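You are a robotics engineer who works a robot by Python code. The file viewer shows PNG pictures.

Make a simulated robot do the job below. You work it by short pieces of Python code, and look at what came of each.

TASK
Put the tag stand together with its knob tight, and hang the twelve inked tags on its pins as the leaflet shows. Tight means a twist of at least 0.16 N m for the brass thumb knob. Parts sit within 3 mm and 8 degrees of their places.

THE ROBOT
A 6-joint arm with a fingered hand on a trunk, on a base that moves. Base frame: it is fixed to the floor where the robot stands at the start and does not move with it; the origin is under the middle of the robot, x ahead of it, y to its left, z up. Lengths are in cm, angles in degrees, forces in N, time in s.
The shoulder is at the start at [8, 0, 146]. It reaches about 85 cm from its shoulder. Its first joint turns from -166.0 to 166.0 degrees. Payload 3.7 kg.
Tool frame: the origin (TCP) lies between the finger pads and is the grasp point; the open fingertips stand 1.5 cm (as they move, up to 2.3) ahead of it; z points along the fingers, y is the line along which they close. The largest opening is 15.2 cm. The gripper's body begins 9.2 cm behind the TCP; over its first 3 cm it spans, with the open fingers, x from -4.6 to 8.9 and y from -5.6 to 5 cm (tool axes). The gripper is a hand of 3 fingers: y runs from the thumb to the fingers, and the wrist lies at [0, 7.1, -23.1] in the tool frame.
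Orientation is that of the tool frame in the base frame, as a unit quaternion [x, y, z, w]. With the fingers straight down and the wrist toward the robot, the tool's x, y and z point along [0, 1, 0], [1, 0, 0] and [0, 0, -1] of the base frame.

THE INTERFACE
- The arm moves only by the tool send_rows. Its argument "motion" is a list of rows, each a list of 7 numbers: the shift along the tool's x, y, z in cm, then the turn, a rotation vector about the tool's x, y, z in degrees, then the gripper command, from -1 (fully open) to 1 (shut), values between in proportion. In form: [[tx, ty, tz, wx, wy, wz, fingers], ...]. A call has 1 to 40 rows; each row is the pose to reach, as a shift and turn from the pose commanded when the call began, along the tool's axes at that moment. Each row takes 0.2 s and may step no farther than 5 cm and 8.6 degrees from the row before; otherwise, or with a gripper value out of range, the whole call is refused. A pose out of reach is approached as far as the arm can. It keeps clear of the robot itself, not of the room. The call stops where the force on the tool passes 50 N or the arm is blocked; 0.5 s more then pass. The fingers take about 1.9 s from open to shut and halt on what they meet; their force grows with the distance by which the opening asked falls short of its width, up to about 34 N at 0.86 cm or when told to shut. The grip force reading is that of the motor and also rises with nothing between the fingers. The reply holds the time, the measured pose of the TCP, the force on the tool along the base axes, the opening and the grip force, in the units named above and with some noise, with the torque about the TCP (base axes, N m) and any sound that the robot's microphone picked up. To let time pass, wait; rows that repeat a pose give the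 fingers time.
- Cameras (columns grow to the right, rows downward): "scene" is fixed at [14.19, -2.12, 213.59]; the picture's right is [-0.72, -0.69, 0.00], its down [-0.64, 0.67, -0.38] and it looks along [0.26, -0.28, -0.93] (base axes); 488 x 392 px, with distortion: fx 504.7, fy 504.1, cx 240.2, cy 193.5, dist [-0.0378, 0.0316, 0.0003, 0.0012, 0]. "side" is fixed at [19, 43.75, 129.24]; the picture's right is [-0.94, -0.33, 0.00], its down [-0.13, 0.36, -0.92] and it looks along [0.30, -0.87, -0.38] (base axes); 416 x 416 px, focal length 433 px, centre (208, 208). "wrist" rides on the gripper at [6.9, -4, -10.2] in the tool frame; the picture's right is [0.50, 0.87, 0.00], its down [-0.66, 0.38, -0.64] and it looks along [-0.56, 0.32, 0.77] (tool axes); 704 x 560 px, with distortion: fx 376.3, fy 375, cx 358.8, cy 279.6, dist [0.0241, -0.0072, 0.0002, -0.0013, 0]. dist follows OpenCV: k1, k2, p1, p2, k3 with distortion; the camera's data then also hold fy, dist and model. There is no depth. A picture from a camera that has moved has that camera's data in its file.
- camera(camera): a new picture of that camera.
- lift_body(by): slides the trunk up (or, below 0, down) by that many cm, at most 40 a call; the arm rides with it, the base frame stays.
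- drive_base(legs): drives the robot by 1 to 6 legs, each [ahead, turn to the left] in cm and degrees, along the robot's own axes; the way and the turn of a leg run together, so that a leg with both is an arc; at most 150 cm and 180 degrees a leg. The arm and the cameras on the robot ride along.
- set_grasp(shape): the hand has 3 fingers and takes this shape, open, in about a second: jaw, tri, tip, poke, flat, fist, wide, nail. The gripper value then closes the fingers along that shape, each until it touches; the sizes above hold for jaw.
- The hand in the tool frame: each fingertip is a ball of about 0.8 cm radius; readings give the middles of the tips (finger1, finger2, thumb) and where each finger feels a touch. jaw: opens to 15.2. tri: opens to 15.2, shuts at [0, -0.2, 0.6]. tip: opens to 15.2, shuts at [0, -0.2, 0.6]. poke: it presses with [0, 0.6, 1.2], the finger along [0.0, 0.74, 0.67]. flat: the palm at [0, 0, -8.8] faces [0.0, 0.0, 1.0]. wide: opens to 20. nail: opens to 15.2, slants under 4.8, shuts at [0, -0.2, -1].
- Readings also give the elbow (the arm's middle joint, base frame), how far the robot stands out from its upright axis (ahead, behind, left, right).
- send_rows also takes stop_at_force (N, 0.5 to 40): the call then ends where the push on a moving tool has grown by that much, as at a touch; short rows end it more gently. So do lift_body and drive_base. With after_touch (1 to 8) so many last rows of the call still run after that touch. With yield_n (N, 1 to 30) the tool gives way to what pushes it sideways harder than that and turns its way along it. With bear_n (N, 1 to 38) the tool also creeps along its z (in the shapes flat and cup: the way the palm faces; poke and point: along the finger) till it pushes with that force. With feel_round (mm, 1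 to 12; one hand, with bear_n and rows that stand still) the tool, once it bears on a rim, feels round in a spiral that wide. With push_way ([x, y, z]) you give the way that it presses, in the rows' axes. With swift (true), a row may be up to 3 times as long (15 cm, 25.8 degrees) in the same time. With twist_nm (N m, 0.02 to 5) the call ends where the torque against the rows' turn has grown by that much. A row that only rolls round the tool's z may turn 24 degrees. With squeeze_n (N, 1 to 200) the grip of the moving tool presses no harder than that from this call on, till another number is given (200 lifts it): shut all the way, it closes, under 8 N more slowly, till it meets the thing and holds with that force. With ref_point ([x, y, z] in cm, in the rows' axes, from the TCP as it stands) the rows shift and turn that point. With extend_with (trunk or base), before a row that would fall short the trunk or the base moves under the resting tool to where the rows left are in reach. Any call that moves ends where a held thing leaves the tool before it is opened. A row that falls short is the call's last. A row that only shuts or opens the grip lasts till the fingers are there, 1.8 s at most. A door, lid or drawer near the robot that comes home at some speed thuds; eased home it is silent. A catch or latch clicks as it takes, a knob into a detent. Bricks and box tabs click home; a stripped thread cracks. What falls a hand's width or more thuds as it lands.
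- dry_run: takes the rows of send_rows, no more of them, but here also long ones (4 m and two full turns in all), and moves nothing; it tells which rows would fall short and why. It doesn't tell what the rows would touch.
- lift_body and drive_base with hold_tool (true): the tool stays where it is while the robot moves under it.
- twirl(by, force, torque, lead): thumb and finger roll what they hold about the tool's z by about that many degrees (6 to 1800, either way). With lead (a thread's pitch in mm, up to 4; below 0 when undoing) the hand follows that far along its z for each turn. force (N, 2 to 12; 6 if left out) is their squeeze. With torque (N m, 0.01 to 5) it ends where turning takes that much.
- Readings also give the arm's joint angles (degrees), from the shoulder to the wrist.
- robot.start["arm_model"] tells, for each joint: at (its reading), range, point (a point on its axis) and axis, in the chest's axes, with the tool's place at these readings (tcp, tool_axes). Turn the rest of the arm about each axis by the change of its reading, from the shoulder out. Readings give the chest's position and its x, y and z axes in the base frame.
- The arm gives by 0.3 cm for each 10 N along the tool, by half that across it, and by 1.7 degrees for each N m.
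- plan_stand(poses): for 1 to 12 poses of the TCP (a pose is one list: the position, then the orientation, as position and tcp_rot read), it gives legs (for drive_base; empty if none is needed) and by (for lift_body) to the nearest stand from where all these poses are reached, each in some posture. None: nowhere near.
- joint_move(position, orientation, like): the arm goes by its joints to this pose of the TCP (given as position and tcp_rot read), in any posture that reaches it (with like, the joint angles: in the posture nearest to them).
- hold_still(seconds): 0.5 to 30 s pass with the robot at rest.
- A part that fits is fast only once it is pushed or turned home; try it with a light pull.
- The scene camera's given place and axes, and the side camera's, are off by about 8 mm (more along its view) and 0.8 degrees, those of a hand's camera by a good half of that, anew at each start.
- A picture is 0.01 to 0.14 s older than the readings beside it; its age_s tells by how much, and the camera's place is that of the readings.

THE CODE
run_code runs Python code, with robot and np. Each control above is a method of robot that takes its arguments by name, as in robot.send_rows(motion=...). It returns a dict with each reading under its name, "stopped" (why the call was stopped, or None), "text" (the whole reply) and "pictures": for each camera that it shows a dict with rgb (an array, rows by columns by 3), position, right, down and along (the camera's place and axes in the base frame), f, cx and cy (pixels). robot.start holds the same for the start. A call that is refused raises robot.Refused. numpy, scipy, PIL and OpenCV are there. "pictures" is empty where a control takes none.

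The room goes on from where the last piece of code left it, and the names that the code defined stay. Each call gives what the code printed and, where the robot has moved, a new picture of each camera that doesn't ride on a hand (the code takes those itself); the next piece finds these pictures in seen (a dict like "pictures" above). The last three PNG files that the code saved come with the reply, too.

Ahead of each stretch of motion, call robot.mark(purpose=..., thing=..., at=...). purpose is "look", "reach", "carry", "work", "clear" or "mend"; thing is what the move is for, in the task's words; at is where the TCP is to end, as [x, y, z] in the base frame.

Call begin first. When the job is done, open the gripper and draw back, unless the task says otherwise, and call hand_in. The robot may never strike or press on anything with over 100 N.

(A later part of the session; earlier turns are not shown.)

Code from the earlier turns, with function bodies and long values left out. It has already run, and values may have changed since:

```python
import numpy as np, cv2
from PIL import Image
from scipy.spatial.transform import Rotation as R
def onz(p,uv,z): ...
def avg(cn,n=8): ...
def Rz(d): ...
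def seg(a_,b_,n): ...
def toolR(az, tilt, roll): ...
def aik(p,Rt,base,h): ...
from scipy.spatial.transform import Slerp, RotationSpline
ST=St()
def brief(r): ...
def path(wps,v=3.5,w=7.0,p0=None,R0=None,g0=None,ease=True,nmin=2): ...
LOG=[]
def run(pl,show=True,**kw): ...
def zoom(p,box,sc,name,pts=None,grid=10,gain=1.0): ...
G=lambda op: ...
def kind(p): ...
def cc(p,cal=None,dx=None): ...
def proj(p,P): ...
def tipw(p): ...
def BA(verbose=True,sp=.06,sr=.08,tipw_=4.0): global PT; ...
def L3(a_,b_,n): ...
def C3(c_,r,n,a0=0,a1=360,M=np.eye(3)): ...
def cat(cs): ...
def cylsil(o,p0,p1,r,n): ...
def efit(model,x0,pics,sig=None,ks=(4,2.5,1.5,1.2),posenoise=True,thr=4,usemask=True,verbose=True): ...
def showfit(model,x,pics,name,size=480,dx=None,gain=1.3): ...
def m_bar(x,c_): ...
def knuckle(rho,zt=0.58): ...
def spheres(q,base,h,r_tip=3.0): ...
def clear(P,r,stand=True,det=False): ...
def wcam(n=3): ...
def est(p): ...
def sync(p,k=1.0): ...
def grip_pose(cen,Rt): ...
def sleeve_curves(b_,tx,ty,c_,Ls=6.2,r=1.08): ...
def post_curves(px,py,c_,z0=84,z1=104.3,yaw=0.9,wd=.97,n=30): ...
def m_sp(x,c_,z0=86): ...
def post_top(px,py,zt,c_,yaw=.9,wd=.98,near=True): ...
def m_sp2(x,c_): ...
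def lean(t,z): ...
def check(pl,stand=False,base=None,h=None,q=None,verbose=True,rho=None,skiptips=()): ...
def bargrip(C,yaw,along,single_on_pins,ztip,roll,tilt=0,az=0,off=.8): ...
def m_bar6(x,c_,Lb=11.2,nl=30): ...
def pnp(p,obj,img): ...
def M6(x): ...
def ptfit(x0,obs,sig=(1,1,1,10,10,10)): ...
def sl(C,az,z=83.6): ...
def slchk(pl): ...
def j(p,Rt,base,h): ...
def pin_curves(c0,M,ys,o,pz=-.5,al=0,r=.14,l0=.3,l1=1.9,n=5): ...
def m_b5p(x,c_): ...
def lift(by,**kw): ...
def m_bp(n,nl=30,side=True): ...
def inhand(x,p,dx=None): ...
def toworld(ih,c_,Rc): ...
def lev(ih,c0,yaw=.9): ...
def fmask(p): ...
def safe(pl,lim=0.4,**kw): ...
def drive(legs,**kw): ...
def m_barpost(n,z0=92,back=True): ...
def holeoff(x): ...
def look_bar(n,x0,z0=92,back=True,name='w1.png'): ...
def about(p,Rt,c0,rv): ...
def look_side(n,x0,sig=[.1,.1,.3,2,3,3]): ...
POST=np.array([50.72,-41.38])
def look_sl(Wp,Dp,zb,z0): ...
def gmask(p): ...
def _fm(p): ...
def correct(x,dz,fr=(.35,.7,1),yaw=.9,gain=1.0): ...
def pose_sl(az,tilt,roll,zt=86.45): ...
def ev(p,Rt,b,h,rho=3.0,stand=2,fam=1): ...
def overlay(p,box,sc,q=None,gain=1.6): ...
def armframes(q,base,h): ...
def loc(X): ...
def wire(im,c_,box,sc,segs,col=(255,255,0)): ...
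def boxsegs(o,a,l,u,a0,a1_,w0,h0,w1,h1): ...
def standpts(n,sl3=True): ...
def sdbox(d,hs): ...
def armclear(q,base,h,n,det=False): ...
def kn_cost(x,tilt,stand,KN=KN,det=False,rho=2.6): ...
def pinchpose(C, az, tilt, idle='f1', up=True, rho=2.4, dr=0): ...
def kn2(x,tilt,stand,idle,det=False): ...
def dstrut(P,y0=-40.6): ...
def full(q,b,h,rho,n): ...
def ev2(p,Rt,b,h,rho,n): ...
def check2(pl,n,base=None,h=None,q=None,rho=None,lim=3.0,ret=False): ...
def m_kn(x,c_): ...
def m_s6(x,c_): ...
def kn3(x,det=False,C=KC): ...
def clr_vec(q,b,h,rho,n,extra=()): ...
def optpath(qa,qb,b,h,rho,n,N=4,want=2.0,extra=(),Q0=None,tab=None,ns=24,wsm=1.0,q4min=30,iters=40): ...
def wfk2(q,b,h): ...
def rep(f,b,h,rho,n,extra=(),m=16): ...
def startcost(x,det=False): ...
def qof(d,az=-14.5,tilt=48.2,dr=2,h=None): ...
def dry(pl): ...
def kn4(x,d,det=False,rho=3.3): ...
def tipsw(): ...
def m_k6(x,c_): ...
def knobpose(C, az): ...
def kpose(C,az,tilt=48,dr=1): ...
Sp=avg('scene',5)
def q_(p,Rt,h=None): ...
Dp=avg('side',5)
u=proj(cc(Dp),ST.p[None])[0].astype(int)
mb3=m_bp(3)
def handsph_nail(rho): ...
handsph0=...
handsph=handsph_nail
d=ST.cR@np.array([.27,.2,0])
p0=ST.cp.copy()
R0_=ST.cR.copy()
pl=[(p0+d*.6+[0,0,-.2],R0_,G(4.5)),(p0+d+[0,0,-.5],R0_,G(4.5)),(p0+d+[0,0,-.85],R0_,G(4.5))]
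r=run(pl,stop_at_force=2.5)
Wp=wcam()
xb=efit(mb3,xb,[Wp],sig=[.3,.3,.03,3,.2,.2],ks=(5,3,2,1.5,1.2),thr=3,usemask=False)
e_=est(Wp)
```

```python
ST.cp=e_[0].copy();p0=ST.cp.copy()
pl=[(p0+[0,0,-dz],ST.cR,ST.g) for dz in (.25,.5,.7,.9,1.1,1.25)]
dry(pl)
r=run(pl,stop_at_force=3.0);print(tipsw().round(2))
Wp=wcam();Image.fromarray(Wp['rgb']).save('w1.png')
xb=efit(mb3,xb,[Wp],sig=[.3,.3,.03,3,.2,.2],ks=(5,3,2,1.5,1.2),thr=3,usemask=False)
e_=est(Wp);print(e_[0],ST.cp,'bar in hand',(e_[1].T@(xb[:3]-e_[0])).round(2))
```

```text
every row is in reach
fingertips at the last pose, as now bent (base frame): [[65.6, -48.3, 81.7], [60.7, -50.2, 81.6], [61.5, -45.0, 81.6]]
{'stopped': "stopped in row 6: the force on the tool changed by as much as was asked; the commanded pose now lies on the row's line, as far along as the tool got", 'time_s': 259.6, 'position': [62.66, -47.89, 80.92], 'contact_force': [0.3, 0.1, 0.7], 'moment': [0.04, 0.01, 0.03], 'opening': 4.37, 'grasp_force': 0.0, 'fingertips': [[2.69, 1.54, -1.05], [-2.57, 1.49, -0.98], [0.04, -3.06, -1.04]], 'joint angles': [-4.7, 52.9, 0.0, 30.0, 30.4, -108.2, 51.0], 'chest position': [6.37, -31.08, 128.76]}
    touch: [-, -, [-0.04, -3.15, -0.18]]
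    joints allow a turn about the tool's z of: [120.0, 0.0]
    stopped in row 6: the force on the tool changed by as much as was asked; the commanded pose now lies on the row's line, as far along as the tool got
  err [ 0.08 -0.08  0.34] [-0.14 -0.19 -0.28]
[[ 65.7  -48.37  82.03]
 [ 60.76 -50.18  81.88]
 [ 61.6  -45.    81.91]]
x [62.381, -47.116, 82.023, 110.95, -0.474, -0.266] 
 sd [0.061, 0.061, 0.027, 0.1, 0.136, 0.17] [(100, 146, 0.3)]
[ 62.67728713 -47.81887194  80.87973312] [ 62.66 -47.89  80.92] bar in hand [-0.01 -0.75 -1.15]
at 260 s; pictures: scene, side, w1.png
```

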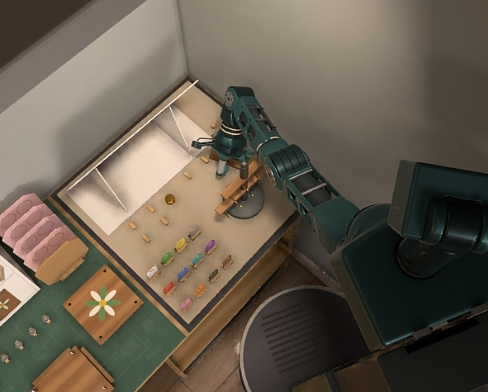

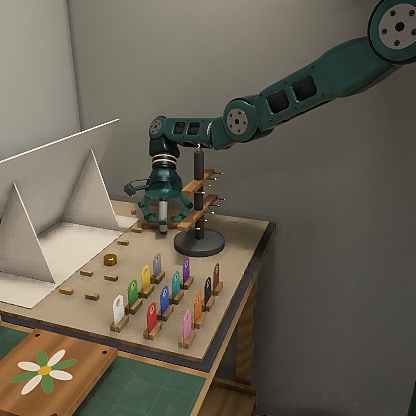

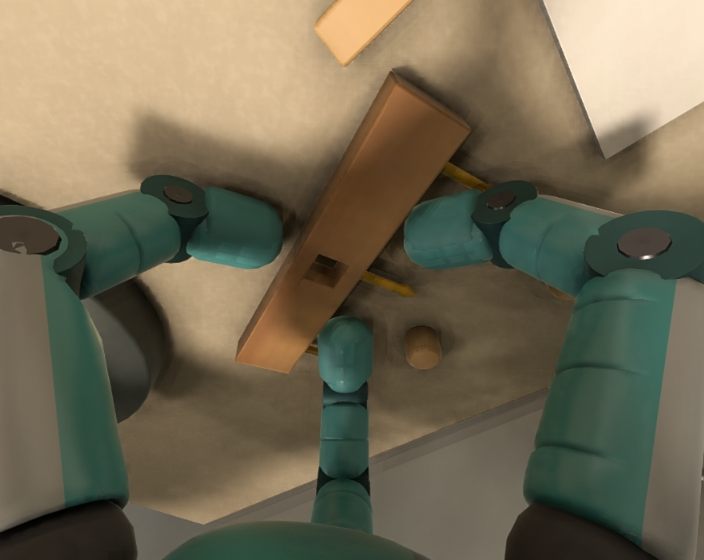

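```python
r=run([(ST.cp,ST.cR,1)]*3,squeeze_n=5,bear_n=3);print(tipsw().round(2))
Wp=wcam();Image.fromarray(Wp['rgb']).save('w1.png')
xb=efit(mb3,xb,[Wp],sig=[.3,.3,.2,3,3,3],ks=(5,3,2,1.5,1.2),thr=3,usemask=False)
e_=est(Wp);print(e_[0],ST.cp,'bar in hand',(e_[1].T@(xb[:3]-e_[0])).round(2))
```

```text
{'stopped': None, 'time_s': 261.3, 'position': [62.62, -47.9, 80.85], 'contact_force': [0.4, -0.6, 2.4], 'moment': [0.05, 0.04, -0.02], 'opening': 2.76, 'grasp_force': 4.9, 'fingertips': [[1.62, 0.89, -1.01], [-1.72, 0.99, -1.16], [-0.05, -2.49, -1.01]], 'joint angles': [-4.7, 53.4, 0.0, 28.6, 30.2, -107.5, 50.6], 'chest position': [6.33, -31.06, 128.76]}
    mean force: [-0.23, 0.35, 2.16]
    touch: [[1.64, 0.24, -1.01], [-1.67, 0.35, -1.11], [0.04, -2.08, -0.85]]
    joints allow a turn about the tool's z of: [120.0, 0.0]
  err [-0.04 -0.01 -0.07] [0. 0. 0.]
[[ 64.43 -48.15  81.9 ]
 [ 61.34 -49.42  82.  ]
 [ 61.68 -45.58  81.82]]
x [62.504, -46.983, 82.15, 112.068, -6.984, 8.907] 
 sd [0.061, 0.061, 0.061, 0.091, 0.253, 0.252] [(84, 146, 0.18)]
[ 62.63820652 -47.89425973  80.91162142] [ 62.62 -47.9   80.85] bar in hand [ 0.21 -0.88 -1.25]
at 261 s; pictures: scene, side, w1.png
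```

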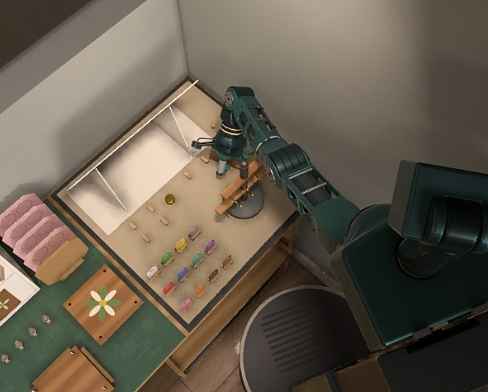

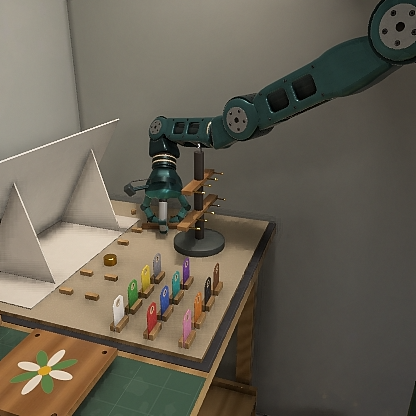

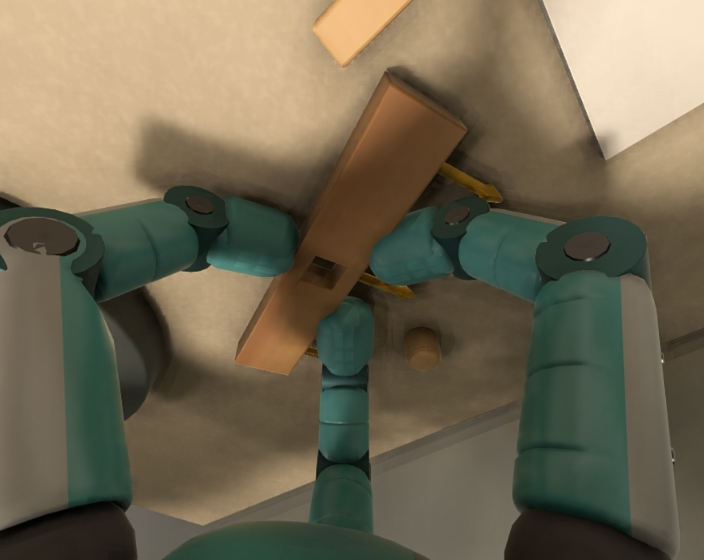

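```python
robot.mark(purpose='carry',thing='short bar',at=[49.9,-41.4,103.5])
p0=ST.cp.copy()
r=run([(p0+[0,0,dz],ST.cR,1) for dz in (.3,.8,1.3,1.6)])
Wp=wcam();Image.fromarray(Wp['rgb']).save('w1.png');Dp=avg('side',5)
def fmask_nail(p):
    im=p['rgb'].astype(float);return (im[...,1]>im[...,0]*1.05)
xb=efit(mb3,[62.38,-47.1,82.02+1.5,110.9,0,0],[Wp,Dp],sig=[.3,.3,.2,3,3,3],ks=(6,4,3,2,1.5,1.2),thr=3);showfit(mb3,xb,[Wp,Dp],'w2.png',700,dx=efit.dx)
e_=est(Wp);print(e_[0],ST.cp,'bar in hand',(e_[1].T@(xb[:3]-e_[0])).round(2))
```

```text
{'stopped': None, 'time_s': 262.6, 'position': [62.65, -47.94, 82.34], 'contact_force': [-0.5, 0.7, 0.5], 'moment': [0.01, 0.0, 0.01], 'opening': 2.69, 'grasp_force': 5.0, 'fingertips': [[1.62, 0.89, -1.01], [-1.72, 0.99, -1.16], [-0.05, -2.49, -1.01]], 'joint angles': [-4.7, 51.5, 0.0, 36.0, 31.2, -112.2, 53.6], 'chest position': [6.39, -31.08, 128.76]}
    touch: [[1.59, 0.32, -0.95], [-1.64, 0.31, -1.16], [0.03, -1.91, -0.89]]
    joints allow a turn about the tool's z of: [120.0, -10.0]
  err [ 0.03 -0.04 -0.11] [0. 0. 0.]
x [62.381, -47.083, 83.536, 111.618, -1.213, -2.669] 
 sd [0.052, 0.057, 0.051, 0.096, 0.143, 0.23] [(107, 146, 0.24), (111, 146, 0.29)]
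[ 62.6603518  -47.8449938   82.29436249] [ 62.62 -47.9   82.45] bar in hand [ 0.03 -0.79 -1.25]
at 263 s; pictures: scene, side, w1.png, w2.png
```

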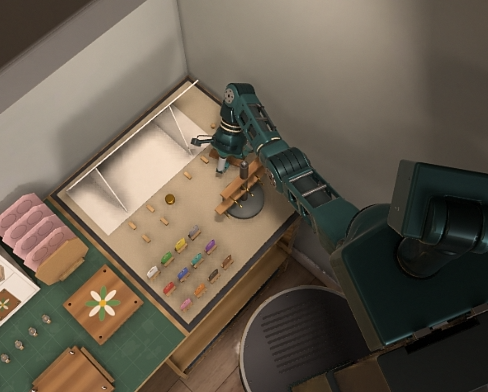

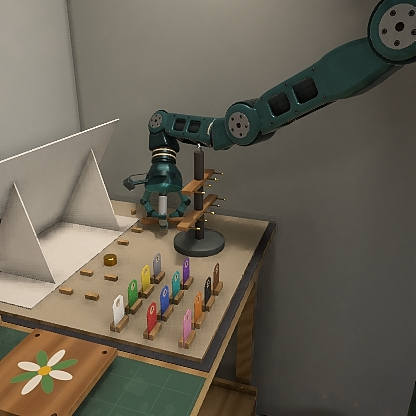

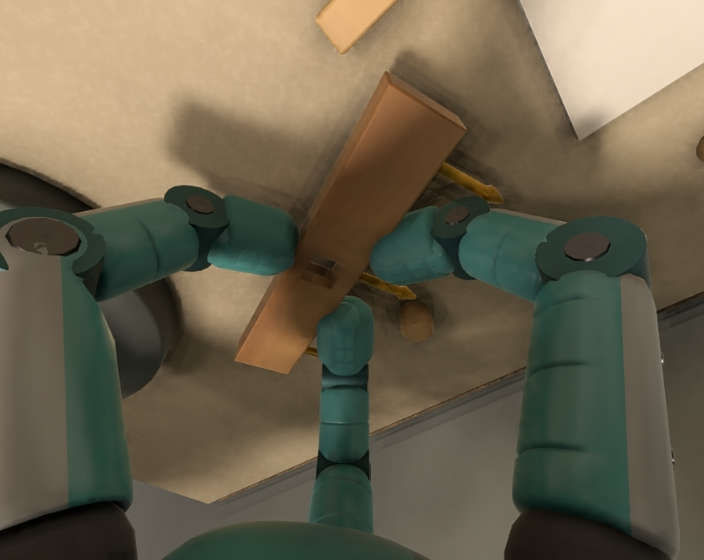

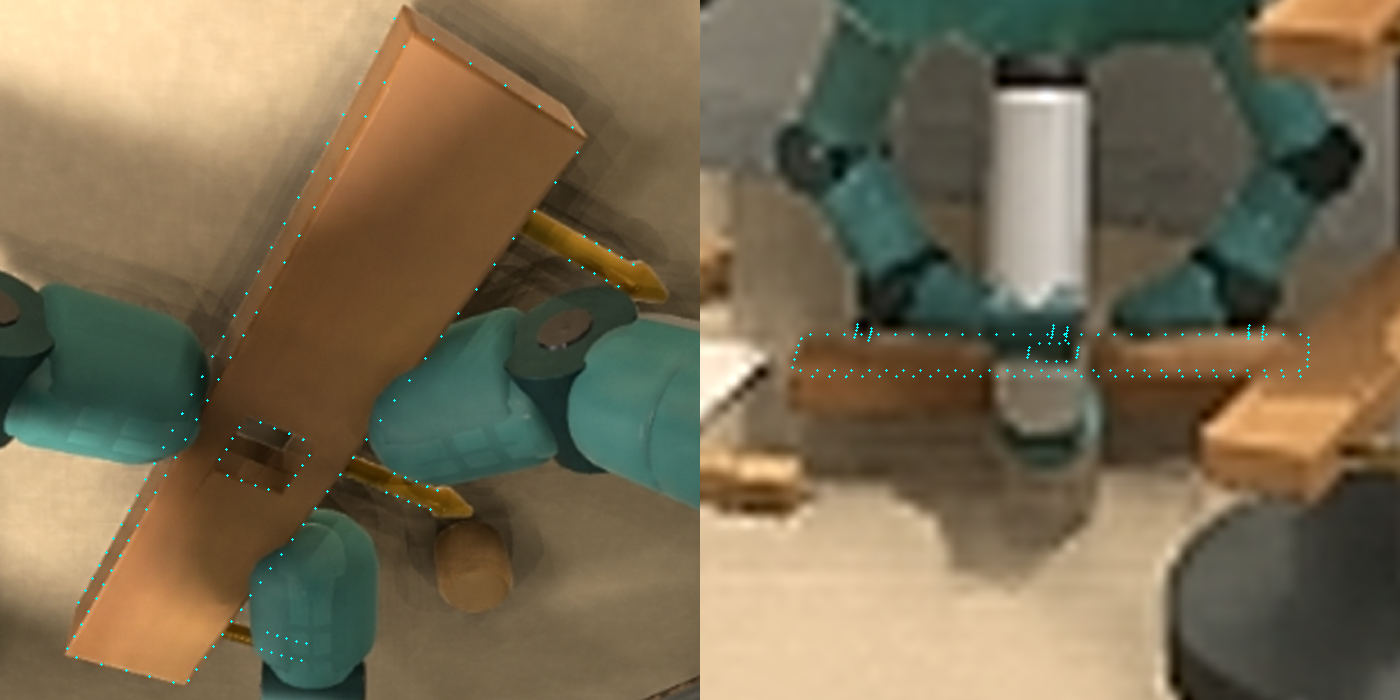

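```python
bl3=e_[1].T@(xb[:3]-e_[0]);Mb3=e_[1].T@M6(xb)
r=lift(18.6)
Wp=wcam();Dp=avg('side',5);e_=est(Wp);ST.cp=e_[0].copy()
x0=[*(e_[0]+e_[1]@bl3),111.4,-1,-2]
xb=efit(mb3,x0,[Wp,Dp],sig=[.3,.3,.2,3,3,3],ks=(5,3,2,1.5,1.2),thr=3);showfit(mb3,xb,[Wp,Dp],'w2.png',700,dx=efit.dx)
bl3=e_[1].T@(xb[:3]-e_[0]);Mb3=e_[1].T@M6(xb);print(bl3.round(2))
Rn=Rz(.9)@Mb3.T;pn=np.array([POST[0],POST[1],107.0])-Rn@bl3;print(pn,ev2(pn,Rn,ST.base,ST.h,2.4,2),ev2(pn-[0,0,2.4],Rn,ST.base,ST.h,2.4,2))
sl=Slerp([0,1],R.from_matrix([ST.cR,Rn]))
pl=path([(np.array([61.5,-47,102.0]),sl([.25]).as_matrix()[0]),(np.array([59,-45.5,106]),sl([.6]).as_matrix()[0]),(pn+[2.5,-1.2,.8],sl([.92]).as_matrix()[0]),(pn,Rn)],v=2.5,w=7)
ok=check2(pl,2,rho=2.4);dry(pl)
```

```text
lift None 147.26 [ 62.69 -48.08 101.01] [ 0.07 -0.18  0.06]
x [62.367, -47.197, 102.236, 111.5, -0.634, -3.335] 
 sd [0.052, 0.058, 0.05, 0.093, 0.136, 0.213] [(111, 146, 0.18), (108, 146, 0.3)]
[-0.02 -0.81 -1.23]
[ 49.82455558 -41.41194247 105.82895557] [([-14.0, 11.0, 0.0, 121.0, 7.0, -97.0, 171.0], {'post': (0.8, 48)})] [([-14.0, 9.0, 0.0, 118.0, 7.0, -92.0, 170.0], {'post': (0.2, 48)})]
18 rows; qmin [ -14.   11.    0.   40.    7. -113.   57.] qmax [ -4.  50.   0. 121.  40. -97. 171.] end [-14.  11.   0. 121.   7. -97. 171.] 
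   {'post': (0.8, 48, 17)}
every row is in reach
fingertips at the last pose, as now bent (base frame): [[48.9, -43.0, 106.9], [48.8, -39.7, 107.0], [52.3, -41.4, 106.7]]
at 265 s; pictures: scene, side, w2.png
```

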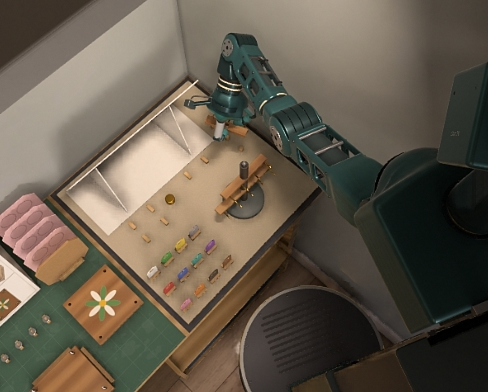

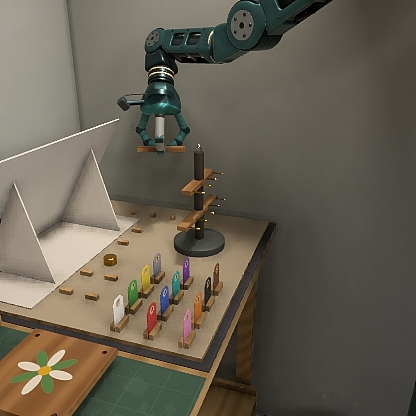

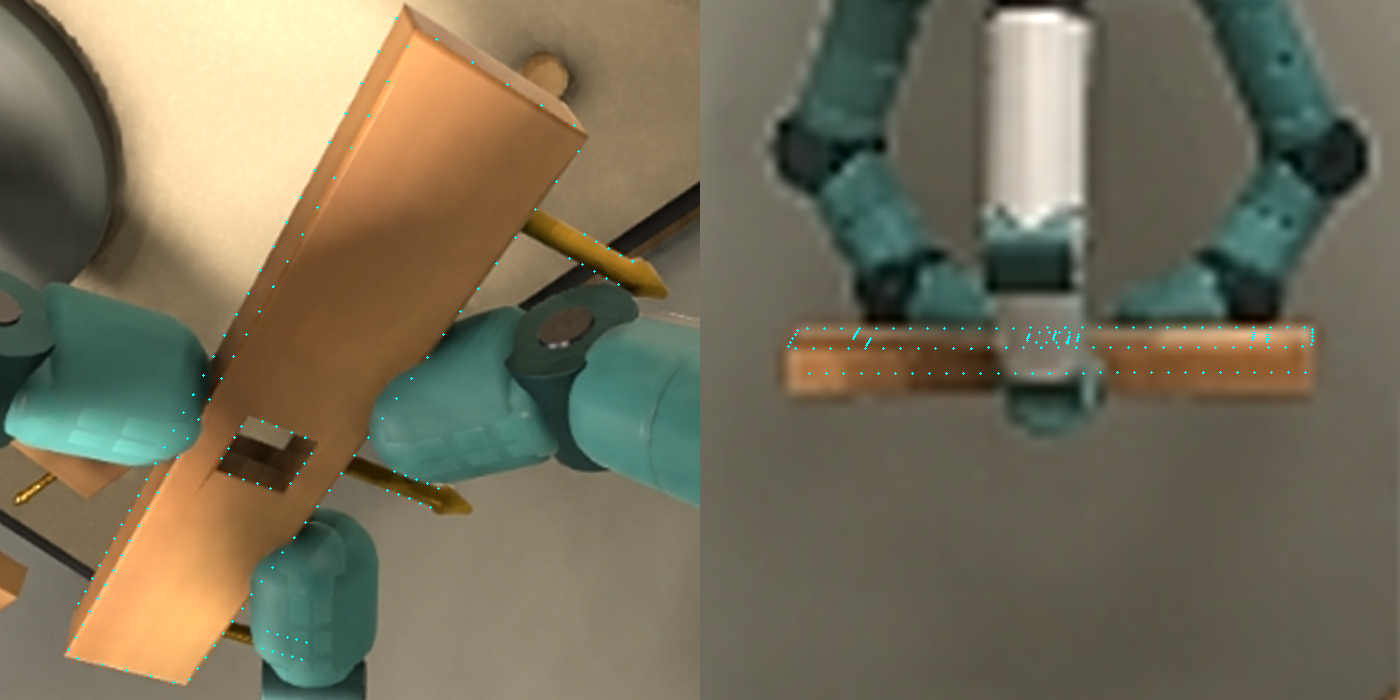

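```python
b2=(-3.7,-27.2,-5.85)
print('short',ev2(pn,Rn,b2,147.3,2.4,2),ev2(pn-[0,0,2.4],Rn,b2,147.3,2.4,2))
for h in (124,128): print('knob',h,[ev2(np.array([65.9,-26.8,z]),toolR(0,0,ro),b2,h,3.0,3) for z,ro in((81.0,200),(86,200),(81,215))])
for ro in (215,235,250): print('twirl',ro,ev2(np.array([*POST,104.5]),toolR(0,0,ro),b2,147.3,2.6,3))
handsph=handsph0
for h in (125,133,140):
    qs=[]
    for C in [PT[k] for k in ('pink','brown','white','grey')]+[[48.5,-32.6,89],[48.5,-50.2,89],[48.5,-37,103.7],[48.5,-45.8,103.7]]:
        p,Rt=pinchpose(np.array(C)[:3],0.9,40,'f1',up=False,rho=2.5);s=[q for q in aik(p,Rt,b2,h) if q[5]<0 and abs(q[0])<90];qs.append(s[0].round(0).tolist() if s else None)
    print(h,qs)
handsph=handsph_nail
p0_=robot.start['pictures']['scene'];pts=np.array([[-3.7+30.4*np.cos(t),-27.2+30.4*np.sin(t),z] for t in np.linspace(0,6.28,40) for z in (0,)])
zoom(p0_,(188,192,488,392),4,'s.png',pts=proj(cc(Sp),pts),gain=1.8);None
```

```text
short [([12.0, 26.0, 0.0, 96.0, 10.0, -88.0, 164.0], {'post': (0.8, 48)})] [([12.0, 25.0, 0.0, 93.0, 10.0, -83.0, 164.0], {'post': (0.2, 48)})]
knob 124 [[([-5.0, 51.0, 0.0, 45.0, 16.0, -58.0, 155.0], {'table': (0.1, 39), 'fore': (3.2, None)})], [([-5.0, 51.0, 0.0, 54.0, 15.0, -68.0, 158.0], {})], [([-3.0, 54.0, 0.0, 38.0, 27.0, -61.0, 135.0], {'table': (0.1, 48), 'fore': (1.6, None)})]]
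knob 128 [[([-5.0, 53.0, 0.0, 31.0, 18.0, -48.0, 151.0], {'table': (0.1, 39)})], [([-5.0, 51.0, 0.0, 47.0, 16.0, -61.0, 156.0], {})], []]
twirl 215 [([17.0, 28.0, 0.0, 88.0, 33.0, -92.0, 131.0], {'post': (1.0, 48), 'bars': (0.2, 30)})]
twirl 235 [([18.0, 32.0, 0.0, 81.0, 40.0, -101.0, 113.0], {'post': (1.0, 48), 'bars': (0.2, 30)})]
twirl 250 [([19.0, 35.0, 0.0, 75.0, 43.0, -109.0, 100.0], {'post': (1.0, 30), 'bars': (0.2, 48)})]
125 [[-61.0, 4.0, 0.0, 115.0, -71.0, -101.0, -80.0], [-34.0, -13.0, 0.0, 133.0, -57.0, -80.0, -91.0], [-46.0, 18.0, 0.0, 96.0, -64.0, -87.0, -80.0], [-23.0, 6.0, 0.0, 113.0, -51.0, -72.0, -95.0], [-9.0, -2.0, 0.0, 130.0, -38.0, -70.0, -111.0], [27.0, 6.0, 0.0, 120.0, -3.0, -59.0, -140.0], [1.0, 21.0, 0.0, 144.0, -27.0, -99.0, -136.0], [19.0, 23.0, 0.0, 139.0, -10.0, -95.0, -140.0]]
133 [[-61.0, 1.0, 0.0, 101.0, -68.0, -95.0, -64.0], [-34.0, -16.0, 0.0, 117.0, -62.0, -71.0, -74.0], [-46.0, 16.0, 0.0, 81.0, -66.0, -80.0, -65.0], [-23.0, 3.0, 0.0, 98.0, -57.0, -62.0, -80.0], [-9.0, -7.0, 0.0, 116.0, -44.0, -56.0, -98.0], [27.0, 1.0, 0.0, 108.0, -4.0, -41.0, -138.0], [1.0, 7.0, 0.0, 138.0, -27.0, -81.0, -126.0], [19.0, 10.0, 0.0, 133.0, -10.0, -76.0, -136.0]]
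140 [[-61.0, 2.0, 0.0, 85.0, -68.0, -90.0, -49.0], [-34.0, -16.0, 0.0, 101.0, -67.0, -64.0, -59.0], [-46.0, 18.0, 0.0, 63.0, -69.0, -74.0, -49.0], [-23.0, 4.0, 0.0, 82.0, -65.0, -55.0, -64.0], [-9.0, -8.0, 0.0, 102.0, -53.0, -46.0, -83.0], [27.0, 0.0, 0.0, 93.0, -7.0, -26.0, -136.0], [1.0, -2.0, 0.0, 129.0, -30.0, -65.0, -118.0], [19.0, 2.0, 0.0, 124.0, -12.0, -60.0, -133.0]]
at 265 s; pictures: s.png
```

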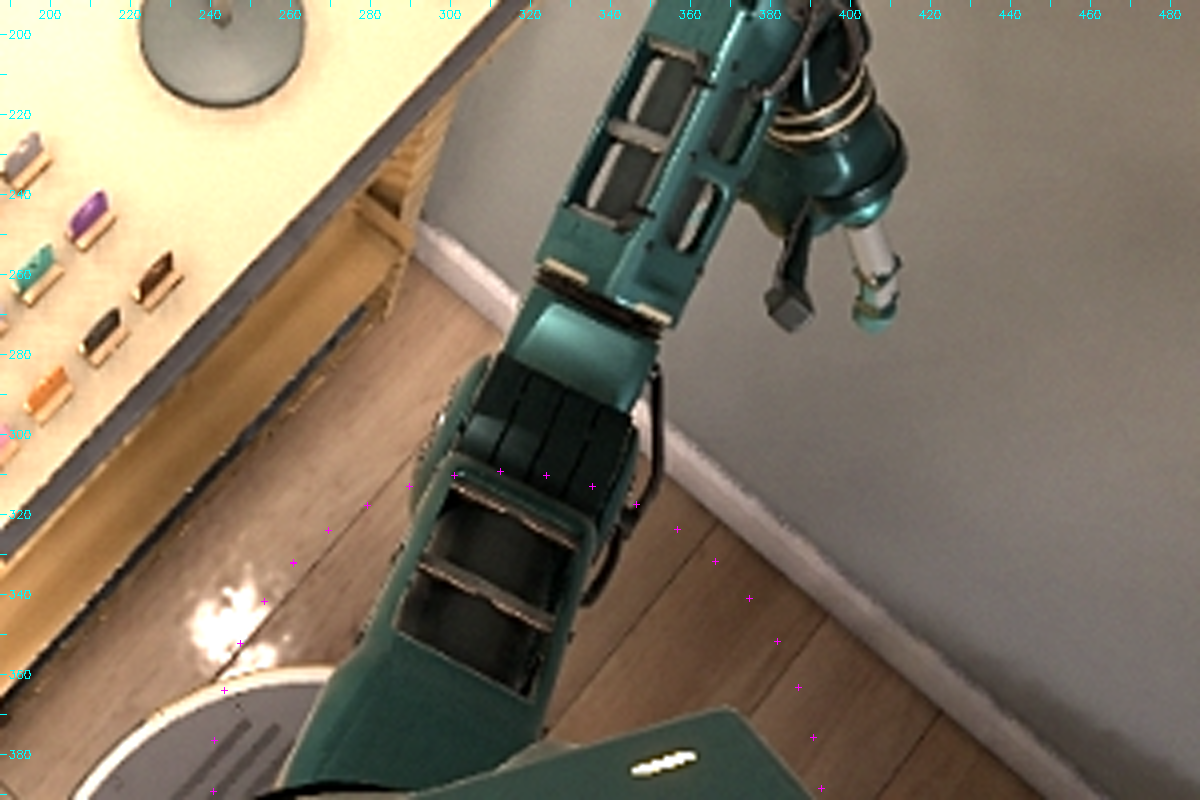

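```python
pl=path([(np.array([61.5,-47,102.0]),sl([.25]).as_matrix()[0]),(np.array([59,-45.5,105.6]),sl([.58]).as_matrix()[0]),(pn+[3.0,-1.2,1.8],sl([.85]).as_matrix()[0])],v=2.5,w=7)
ok=check2(pl,2,rho=2.4);assert ok
print([ev2(pl[-1][0],pl[-1][1],bb,ST.h,2.4,2) for bb in ((1.85,-28.9,-25.85),b2)])
r=run(pl);assert not r['stopped']
r=drive([[-5,0],[-6,20]],hold_tool=True);brief(r)
Wp=wcam();Dp=avg('side',5);e_=est(Wp);ST.cp=e_[0].copy();ST.cR=e_[1].copy()
Mw=e_[1]@Mb3;yaw=np.degrees(np.arctan2(Mw[1,0],Mw[0,0]));rv=np.degrees(R.from_matrix(Rz(-yaw)@Mw).as_rotvec())
mb3.back=False
xb=efit(mb3,[*(e_[0]+e_[1]@bl3),yaw,rv[0],rv[1]],[Dp],sig=[.3,.3,.2,3,3,3],ks=(2,2,1.5,1.2),thr=3)
def m_b3(x,c_):
    mb3.back=True;return mb3(x,c_)
xb=efit(m_b3,xb,[Wp,Dp],sig=[.3,.3,.2,3,3,3],ks=(5,3,2,1.5,1.2),thr=3);showfit(m_b3,xb,[Wp,Dp],'w2.png',700,dx=efit.dx);print(yaw,rv,(e_[1].T@(xb[:3]-e_[0])).round(2))
```

```text
16 rows; qmin [ -10.   18.    0.   39.   19. -113.   57.] qmax [  -4.   50.    0.  115.   40. -100.  156.] end [ -10.   18.    0.  115.   19. -101.  156.] 
   {'post': (2.4, 39, 14)}
[[([-9.0, 25.0, 0.0, 103.0, 19.0, -96.0, 154.0], {'post': (2.5, 39)})], [([15.0, 34.0, 0.0, 87.0, 21.0, -90.0, 149.0], {'post': (2.5, 39)})]]
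{'stopped': None, 'time_s': 269.1, 'position': [52.9, -42.5, 107.68], 'contact_force': [1.0, -0.5, 0.0], 'moment': [-0.02, -0.01, -0.01], 'opening': 2.65, 'grasp_force': 4.4, 'fingertips': [[1.62, 0.89, -1.01], [-1.72, 0.99, -1.16], [-0.05, -2.49, -1.01]], 'joint angles': [-9.8, 17.7, 0.0, 115.4, 19.2, -100.5, 156.5], 'chest position': [6.37, -31.05, 147.27]}
    touch: [[1.57, 0.23, -1.02], [-1.69, 0.34, -1.12], [-0.01, -1.87, -0.98]]
    joints allow a turn about the tool's z of: [20.0, -40.0]
  err [0.08 0.11 0.05] [ 0.22 -0.37  0.08]
drive None [ -4.25 -27.18  -6.14] [ 52.66 -42.75 107.89] 147.24 274.5
{'stopped': None, 'time_s': 274.5, 'position': [52.66, -42.75, 107.89], 'contact_force': [-0.3, 0.3, -0.8], 'moment': [0.03, 0.0, -0.03], 'opening': 2.65, 'grasp_force': 5.3, 'fingertips': [[1.62, 0.89, -1.01], [-1.72, 0.99, -1.16], [-0.05, -2.49, -1.01]], 'joint angles': [14.5, 34.1, 0.0, 86.2, 20.9, -89.7, 148.9], 'chest position': [-4.25, -27.18, 147.24]}
    touch: [[1.61, 0.35, -0.95], [-1.73, 0.47, -1.07], [0.03, -1.9, -1.06]]
x [53.236, -42.584, 108.779, 17.719, 0.488, -3.98] 
 sd [0.132, 0.263, 0.097, 0.311, 0.32, 0.846] [(132, 146, 0.32)]
x [53.297, -42.54, 108.817, 17.27, 0.255, -1.655] 
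 sd [0.051, 0.059, 0.05, 0.089, 0.136, 0.219] [(107, 146, 0.23), (135, 146, 0.41)]
17.096494935954386 [ 0.46511534 -0.66859842  0.00271382] [-0.03 -0.63 -1.07]
at 274 s; pictures: scene, side, w2.png
```

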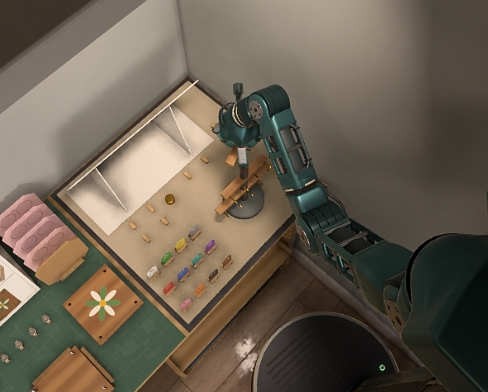

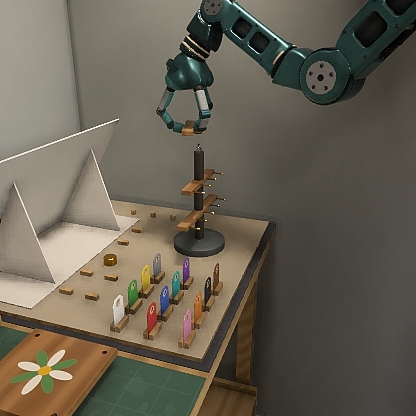

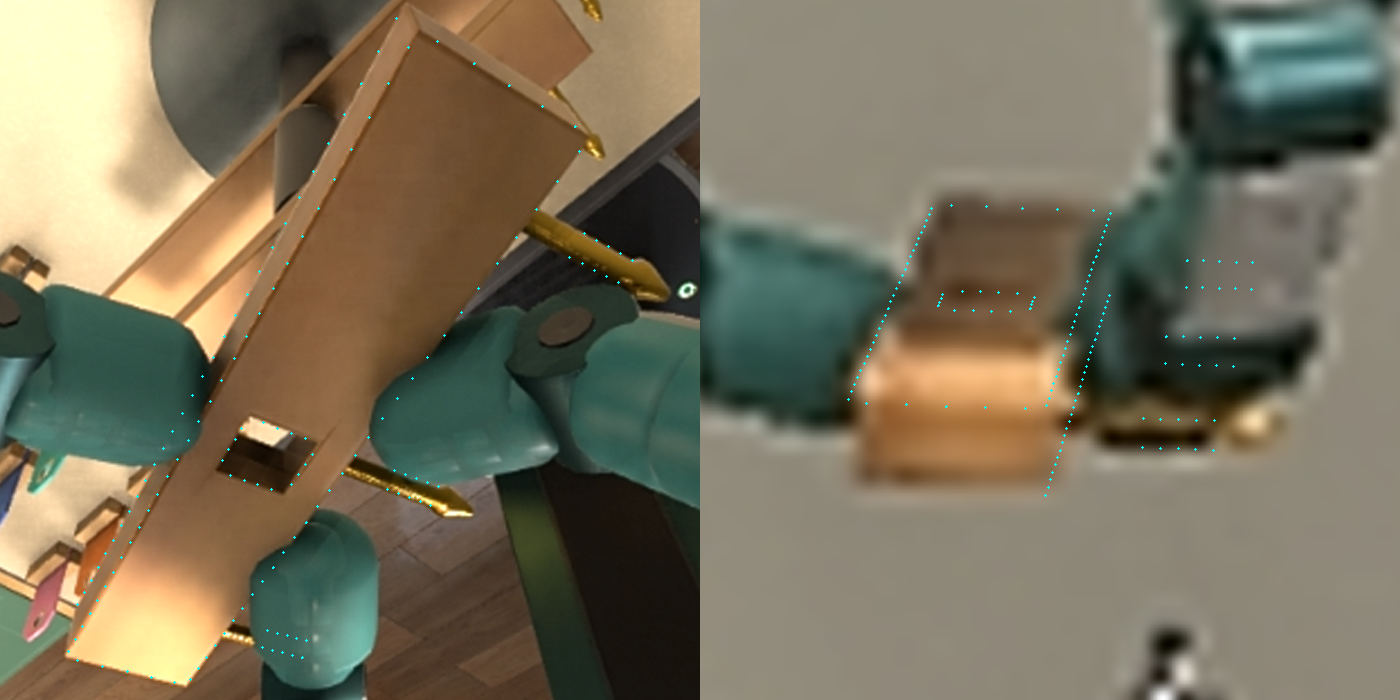

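```python
xb[5]=-1.2
c0=np.array(xb[:3]);rv=np.degrees(R.from_matrix(Rz(.9)@M6(xb).T).as_rotvec())
p1,R1=about(ST.cp,ST.cR,c0,rv);p1=p1+np.array([POST[0],POST[1],106.8])-c0
pl=path([(p1+[.25,-.1,.7],R1),(p1,R1)],v=1.0,w=6,ease=False)
ok=check2(pl,2,rho=2.4);assert ok
r=run(pl)
def m_bs(x,c_):
    mb3.back=True;cs=[mb3(x[:6],c_)];M=M6(x);c0=np.array(x[:3]);o=c_['position']
    cs+=cylsil(o,[x[6],x[7],98],[x[6],x[7],103.2],1.09,14)
    if kind(c_)=='D': cs+=[L3(c0+M@[-1,5.6,-1],c0+M@[1,5.6,-1],6),L3(c0+M@[1.095,5.6,-.1],c0+M@[1.095,5.6,-.9],4)]
    return cat(cs)
Wp=wcam();Dp=avg('side',6);Image.fromarray(Wp['rgb']).save('w1.png')
x=efit(m_bs,[*POST,106.8,.9,0,0,*POST],[Wp,Dp],sig=[.3,.3,.3,3,3,3,.25,.25],ks=(6,4,2.5,1.5,1.2),thr=3);showfit(m_bs,x,[Wp,Dp],'w2.png',740,dx=efit.dx);print(efit.dx.round(2),holeoff(np.r_[x,104.42]))
```

```text
4 rows; qmin [ 12.  28.   0.  90.  10. -90. 154.] qmax [ 14.  32.   0.  93.  18. -87. 165.] end [ 12.  28.   0.  93.  10. -87. 165.] 
   {'post': (0.9, 48, 3)}
{'stopped': None, 'time_s': 275.8, 'position': [50.07, -41.23, 105.72], 'contact_force': [-0.5, -0.7, 0.4], 'moment': [0.01, -0.02, 0.02], 'opening': 2.65, 'grasp_force': 4.8, 'fingertips': [[1.62, 0.89, -1.01], [-1.72, 0.99, -1.16], [-0.05, -2.49, -1.01]], 'joint angles': [11.6, 28.0, 0.0, 93.3, 9.8, -87.6, 164.7], 'chest position': [-4.28, -27.15, 147.24]}
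    touch: [[1.63, 0.32, -0.97], [-1.75, 0.36, -1.05], [-0.03, -1.91, -0.97]]
    joints allow a turn about the tool's z of: [0.0, -70.0]
  err [ 0.06  0.18 -0.06] [-0.13  0.27  0.11]
x [50.808, -41.33, 106.984, 0.981, 0.062, 0.352, 50.709, -41.365] 
 sd [0.05, 0.057, 0.051, 0.089, 0.123, 0.223, 0.056, 0.085] [(112, 174, 0.19), (159, 184, 0.2)]
[[ 0.06 -0.03  0.07  0.03  0.01 -0.02]
 [-0.11 -0.11 -0.02  0.01 -0.01 -0.  ]] [0.09311142 0.03565798 1.5638854 ]
at 276 s; pictures: scene, side, w1.png, w2.png
```

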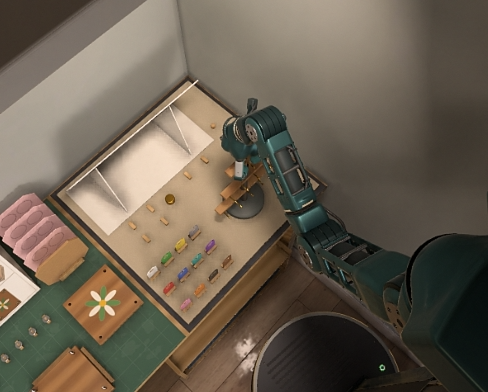

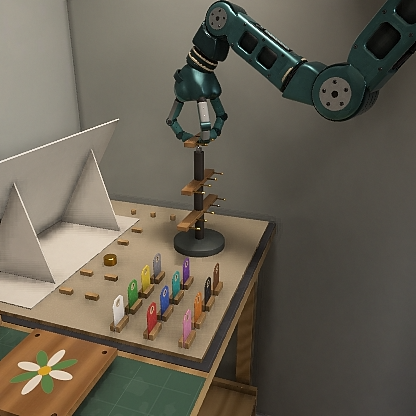

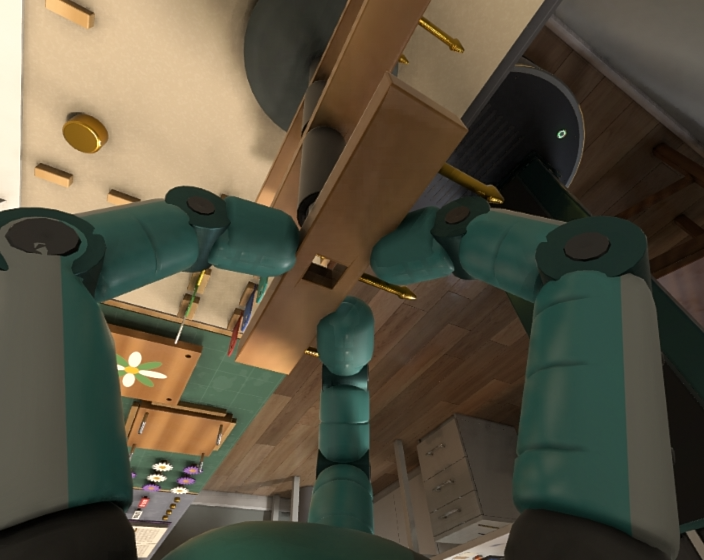

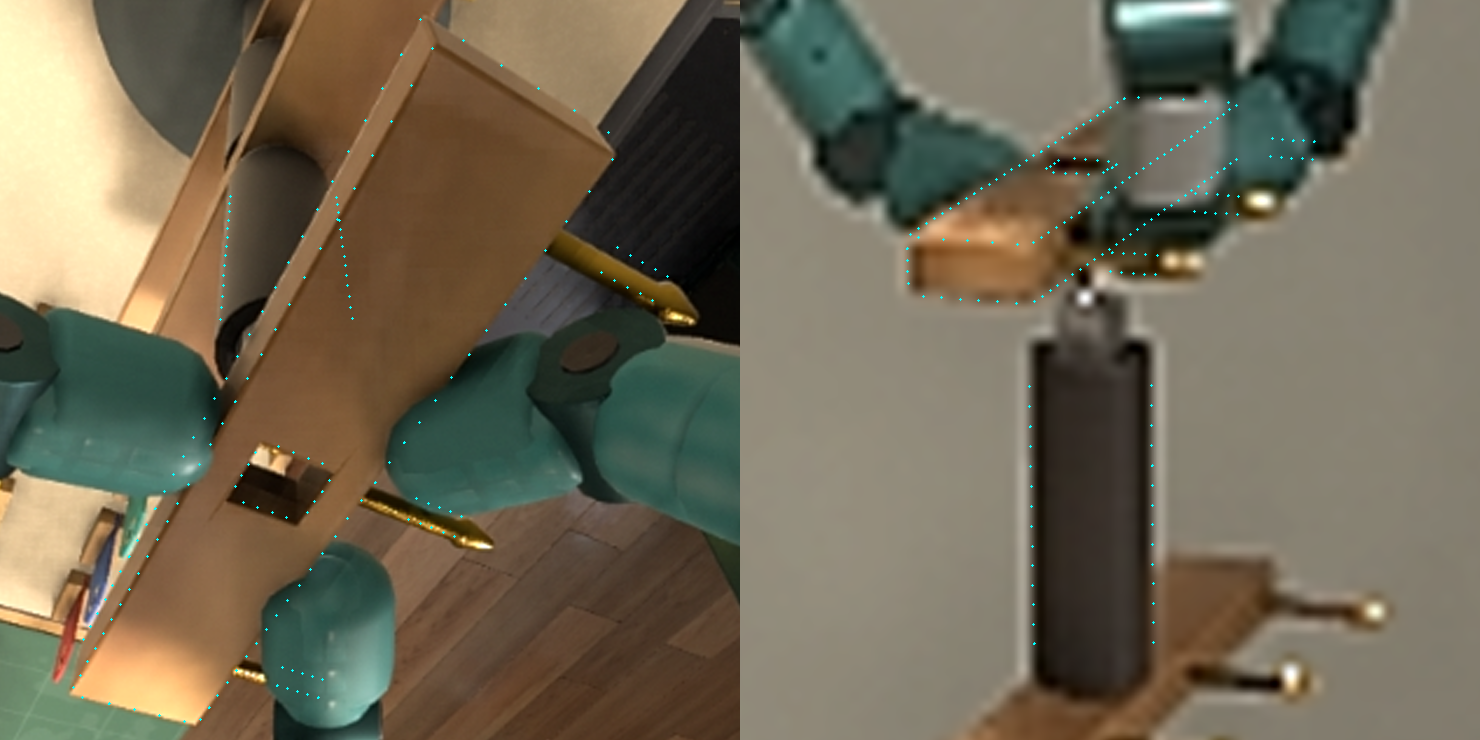

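```python
p0=ST.cp.copy();d=np.array([-.07,-.03,0])
r=run([(p0+d*f+[0,0,-dz],ST.cR,1) for f,dz in ((.6,.3),(1,.65),(1,1.0),(1,1.25))],stop_at_force=2)
def m_bs2(x,c_):
    cs=[m_bs(x,c_)]
    if kind(c_)=='w': cs+=[C3([x[8],x[9],105.22],.27,12)]
    return cat(cs)
Wp=wcam(5);Dp=avg('side',6)
x0=x.copy();x0[:3]+=d+[0,0,-1.25]
x=efit(m_bs,x0,[Wp,Dp],sig=[.3,.3,.3,3,3,3,.25,.25],ks=(5,4,2.5,1.5,1.2),thr=3);showfit(m_bs,x,[Wp,Dp],'w2.png',740,dx=efit.dx);print(efit.dx.round(2),holeoff(np.r_[x,104.42]))
c_=cc(Wp,dx=efit.dx[0]);u=proj(c_,np.array([x[:3]]))[0].astype(int)
zoom(Wp,(u[0]-40,u[1]-55,u[0]+40,u[1]+25),10,'w1.png',gain=2.0,pts=proj(c_,C3([x[6],x[7],105.22],.27,12)[0]));None
```

```text
{'stopped': None, 'time_s': 277.1, 'position': [49.99, -41.61, 104.47], 'contact_force': [-0.1, 0.1, 0.4], 'moment': [0.0, 0.0, -0.01], 'opening': 2.65, 'grasp_force': 4.8, 'fingertips': [[1.62, 0.89, -1.01], [-1.72, 0.99, -1.16], [-0.05, -2.49, -1.01]], 'joint angles': [12.0, 26.9, 0.0, 92.1, 10.2, -85.3, 164.3], 'chest position': [-4.27, -27.19, 147.24]}
    touch: [[1.58, 0.39, -0.95], [-1.61, 0.4, -1.09], [-0.05, -1.87, -1.03]]
    joints allow a turn about the tool's z of: [0.0, -80.0]
  err [ 0.05 -0.17 -0.06] [ 0.1   0.02 -0.22]
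x [50.684, -41.345, 105.66, 0.653, 0.253, 0.189, 50.621, -41.046] 
 sd [0.05, 0.058, 0.051, 0.097, 0.167, 0.236, 0.059, 0.104] [(100, 174, 0.2), (164, 184, 0.19)]
[[ 0.08 -0.03  0.04  0.01  0.01 -0.03]
 [-0.14 -0.09 -0.02  0.01 -0.01 -0.  ]] [ 0.0592135  -0.2952757   0.24018727]
at 277 s; pictures: scene, side, w2.png, w1.png
```

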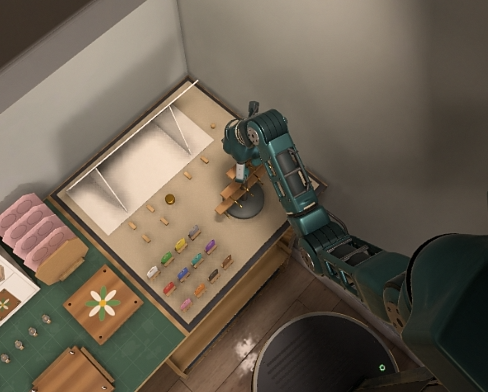

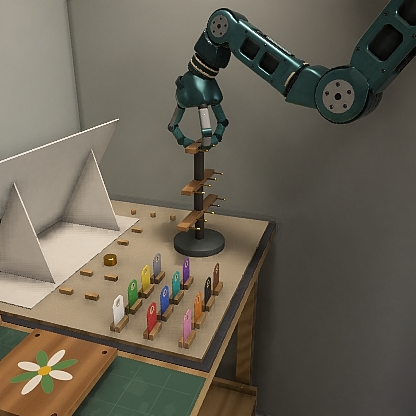

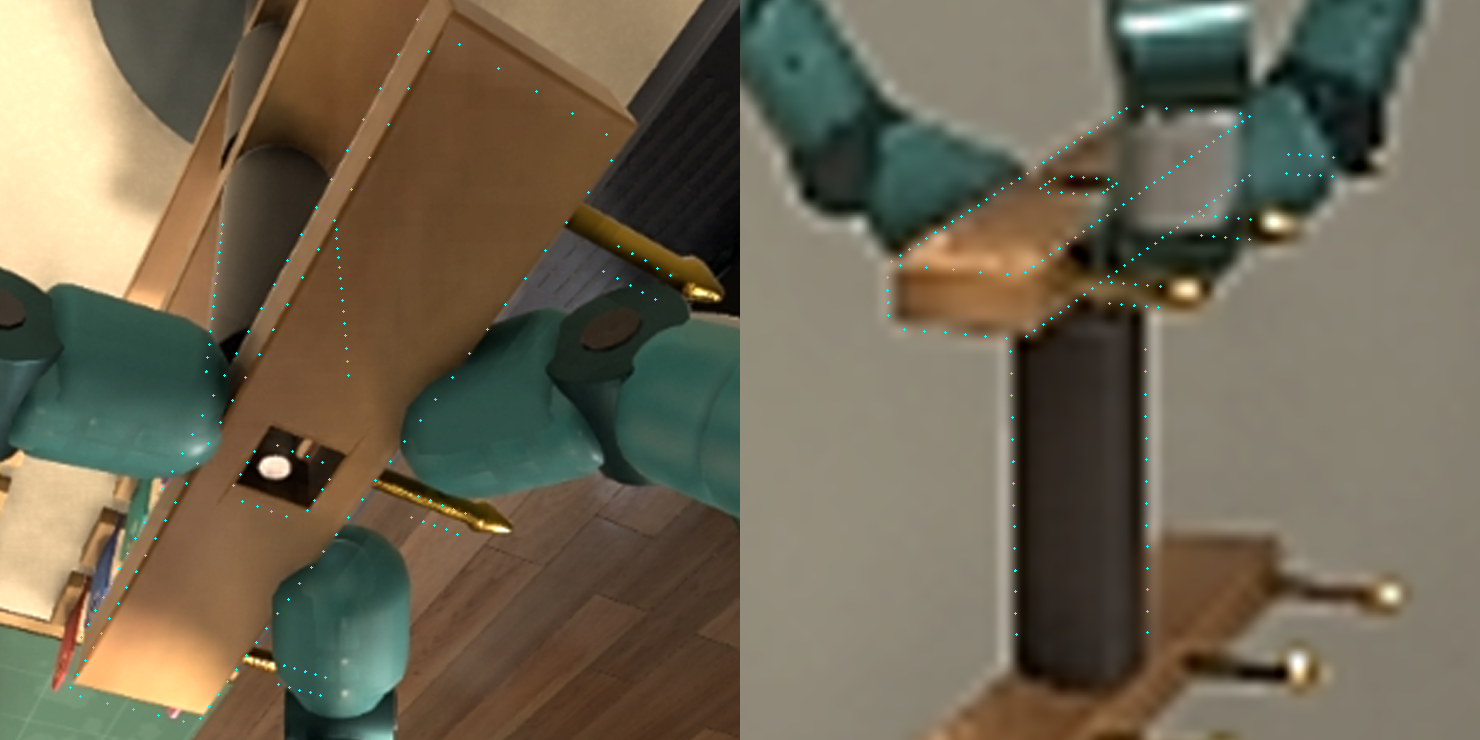

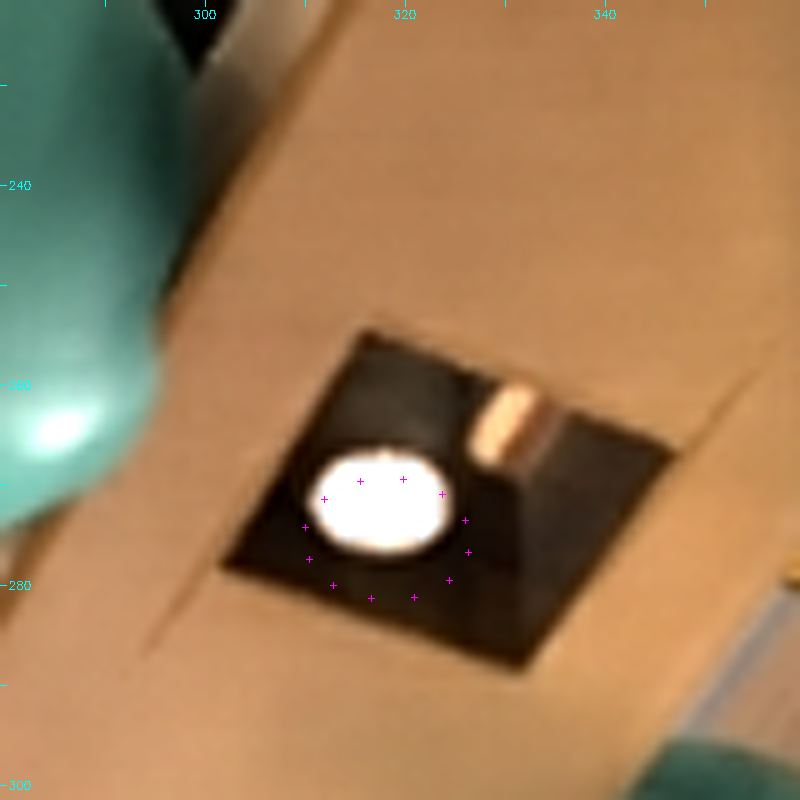

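```python
c_=cc(Wp);e_=est(Wp);zt=(e_[0]+e_[1]@bl3)[2];print(e_[0],zt)
cor=np.array([onz(c_,v,zt) for v in ((316.2,254.3),(347.5,267.0),(331.8,288.8),(301.3,278.0))]);print(cor.round(2),cor.mean(0).round(2))
for zs in (105.15,105.25,105.35,105.45): print(zs,(cor.mean(0)-onz(c_,(317.6,271.6),zs)).round(3),onz(c_,(317.6,271.6),zs).round(2))
x0=np.r_[cor.mean(0),.7,0.2,0,*POST]
x=efit(m_bs,x0,[Wp,Dp],sig=[.3,.3,.3,3,3,3,.25,.25],ks=(3,2.5,1.5,1.2),thr=3);print(efit.dx.round(2),holeoff(np.r_[x,104.42]))
```

```text
[ 49.97353485 -41.58735116 104.48207983] 105.64387157475687
[[ 51.27 -42.05 105.64]
 [ 50.19 -42.04 105.64]
 [ 50.19 -40.98 105.64]
 [ 51.27 -40.98 105.64]] [ 50.73 -41.51 105.64]
105.15 [-0.016 -0.455  0.494] [ 50.75 -41.06 105.15]
105.25 [-0.054 -0.375  0.394] [ 50.78 -41.14 105.25]
105.35 [-0.091 -0.296  0.294] [ 50.82 -41.21 105.35]
105.45 [-0.129 -0.217  0.194] [ 50.86 -41.29 105.45]
x [50.681, -41.539, 105.631, 0.698, 0.06, 0.252, 50.768, -41.463] 
 sd [0.05, 0.057, 0.051, 0.09, 0.123, 0.215, 0.056, 0.088] [(121, 174, 0.2), (162, 184, 0.18)]
[[ 0.06 -0.01  0.05 -0.01 -0.   -0.02]
 [-0.12 -0.08 -0.02  0.01 -0.01 -0.  ]] [-0.09087543 -0.07448158  0.21058681]
at 277 s; pictures: none, as the robot has not moved
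```

```python
cand=[(i,p['tp'].round(1).tolist()) for i,p in enumerate(LOG) if abs(p['tp'][0]-51)<1 and p['tp'][2]<105];print(cand)
Wa=[p for p in LOG if abs(p['tp'][2]-103.13)<.05][-1];Wb=[p for p in LOG if abs(p['tp'][2]-97.32)<.05][-1]
a_=zoom(Wa,(315,235,395,325),8,None,gain=1.6);b_=zoom(Wb,(330,460,410,550),8,None,gain=1.6);Image.fromarray(np.hstack([a_,b_])).save('w1.png')
```

```text
[(10, [51.4, -41.2, 96.4]), (11, [51.5, -41.3, 88.6]), (17, [51.7, -51.3, 83.8]), (27, [52.0, -48.0, 104.3]), (28, [51.9, -47.9, 102.6]), (29, [51.8, -47.9, 100.0]), (33, [50.9, -41.6, 102.3]), (42, [51.4, -41.1, 104.6]), (43, [51.3, -41.2, 97.3]), (51, [51.0, -41.4, 103.1])]
at 277 s; pictures: w1.png
```

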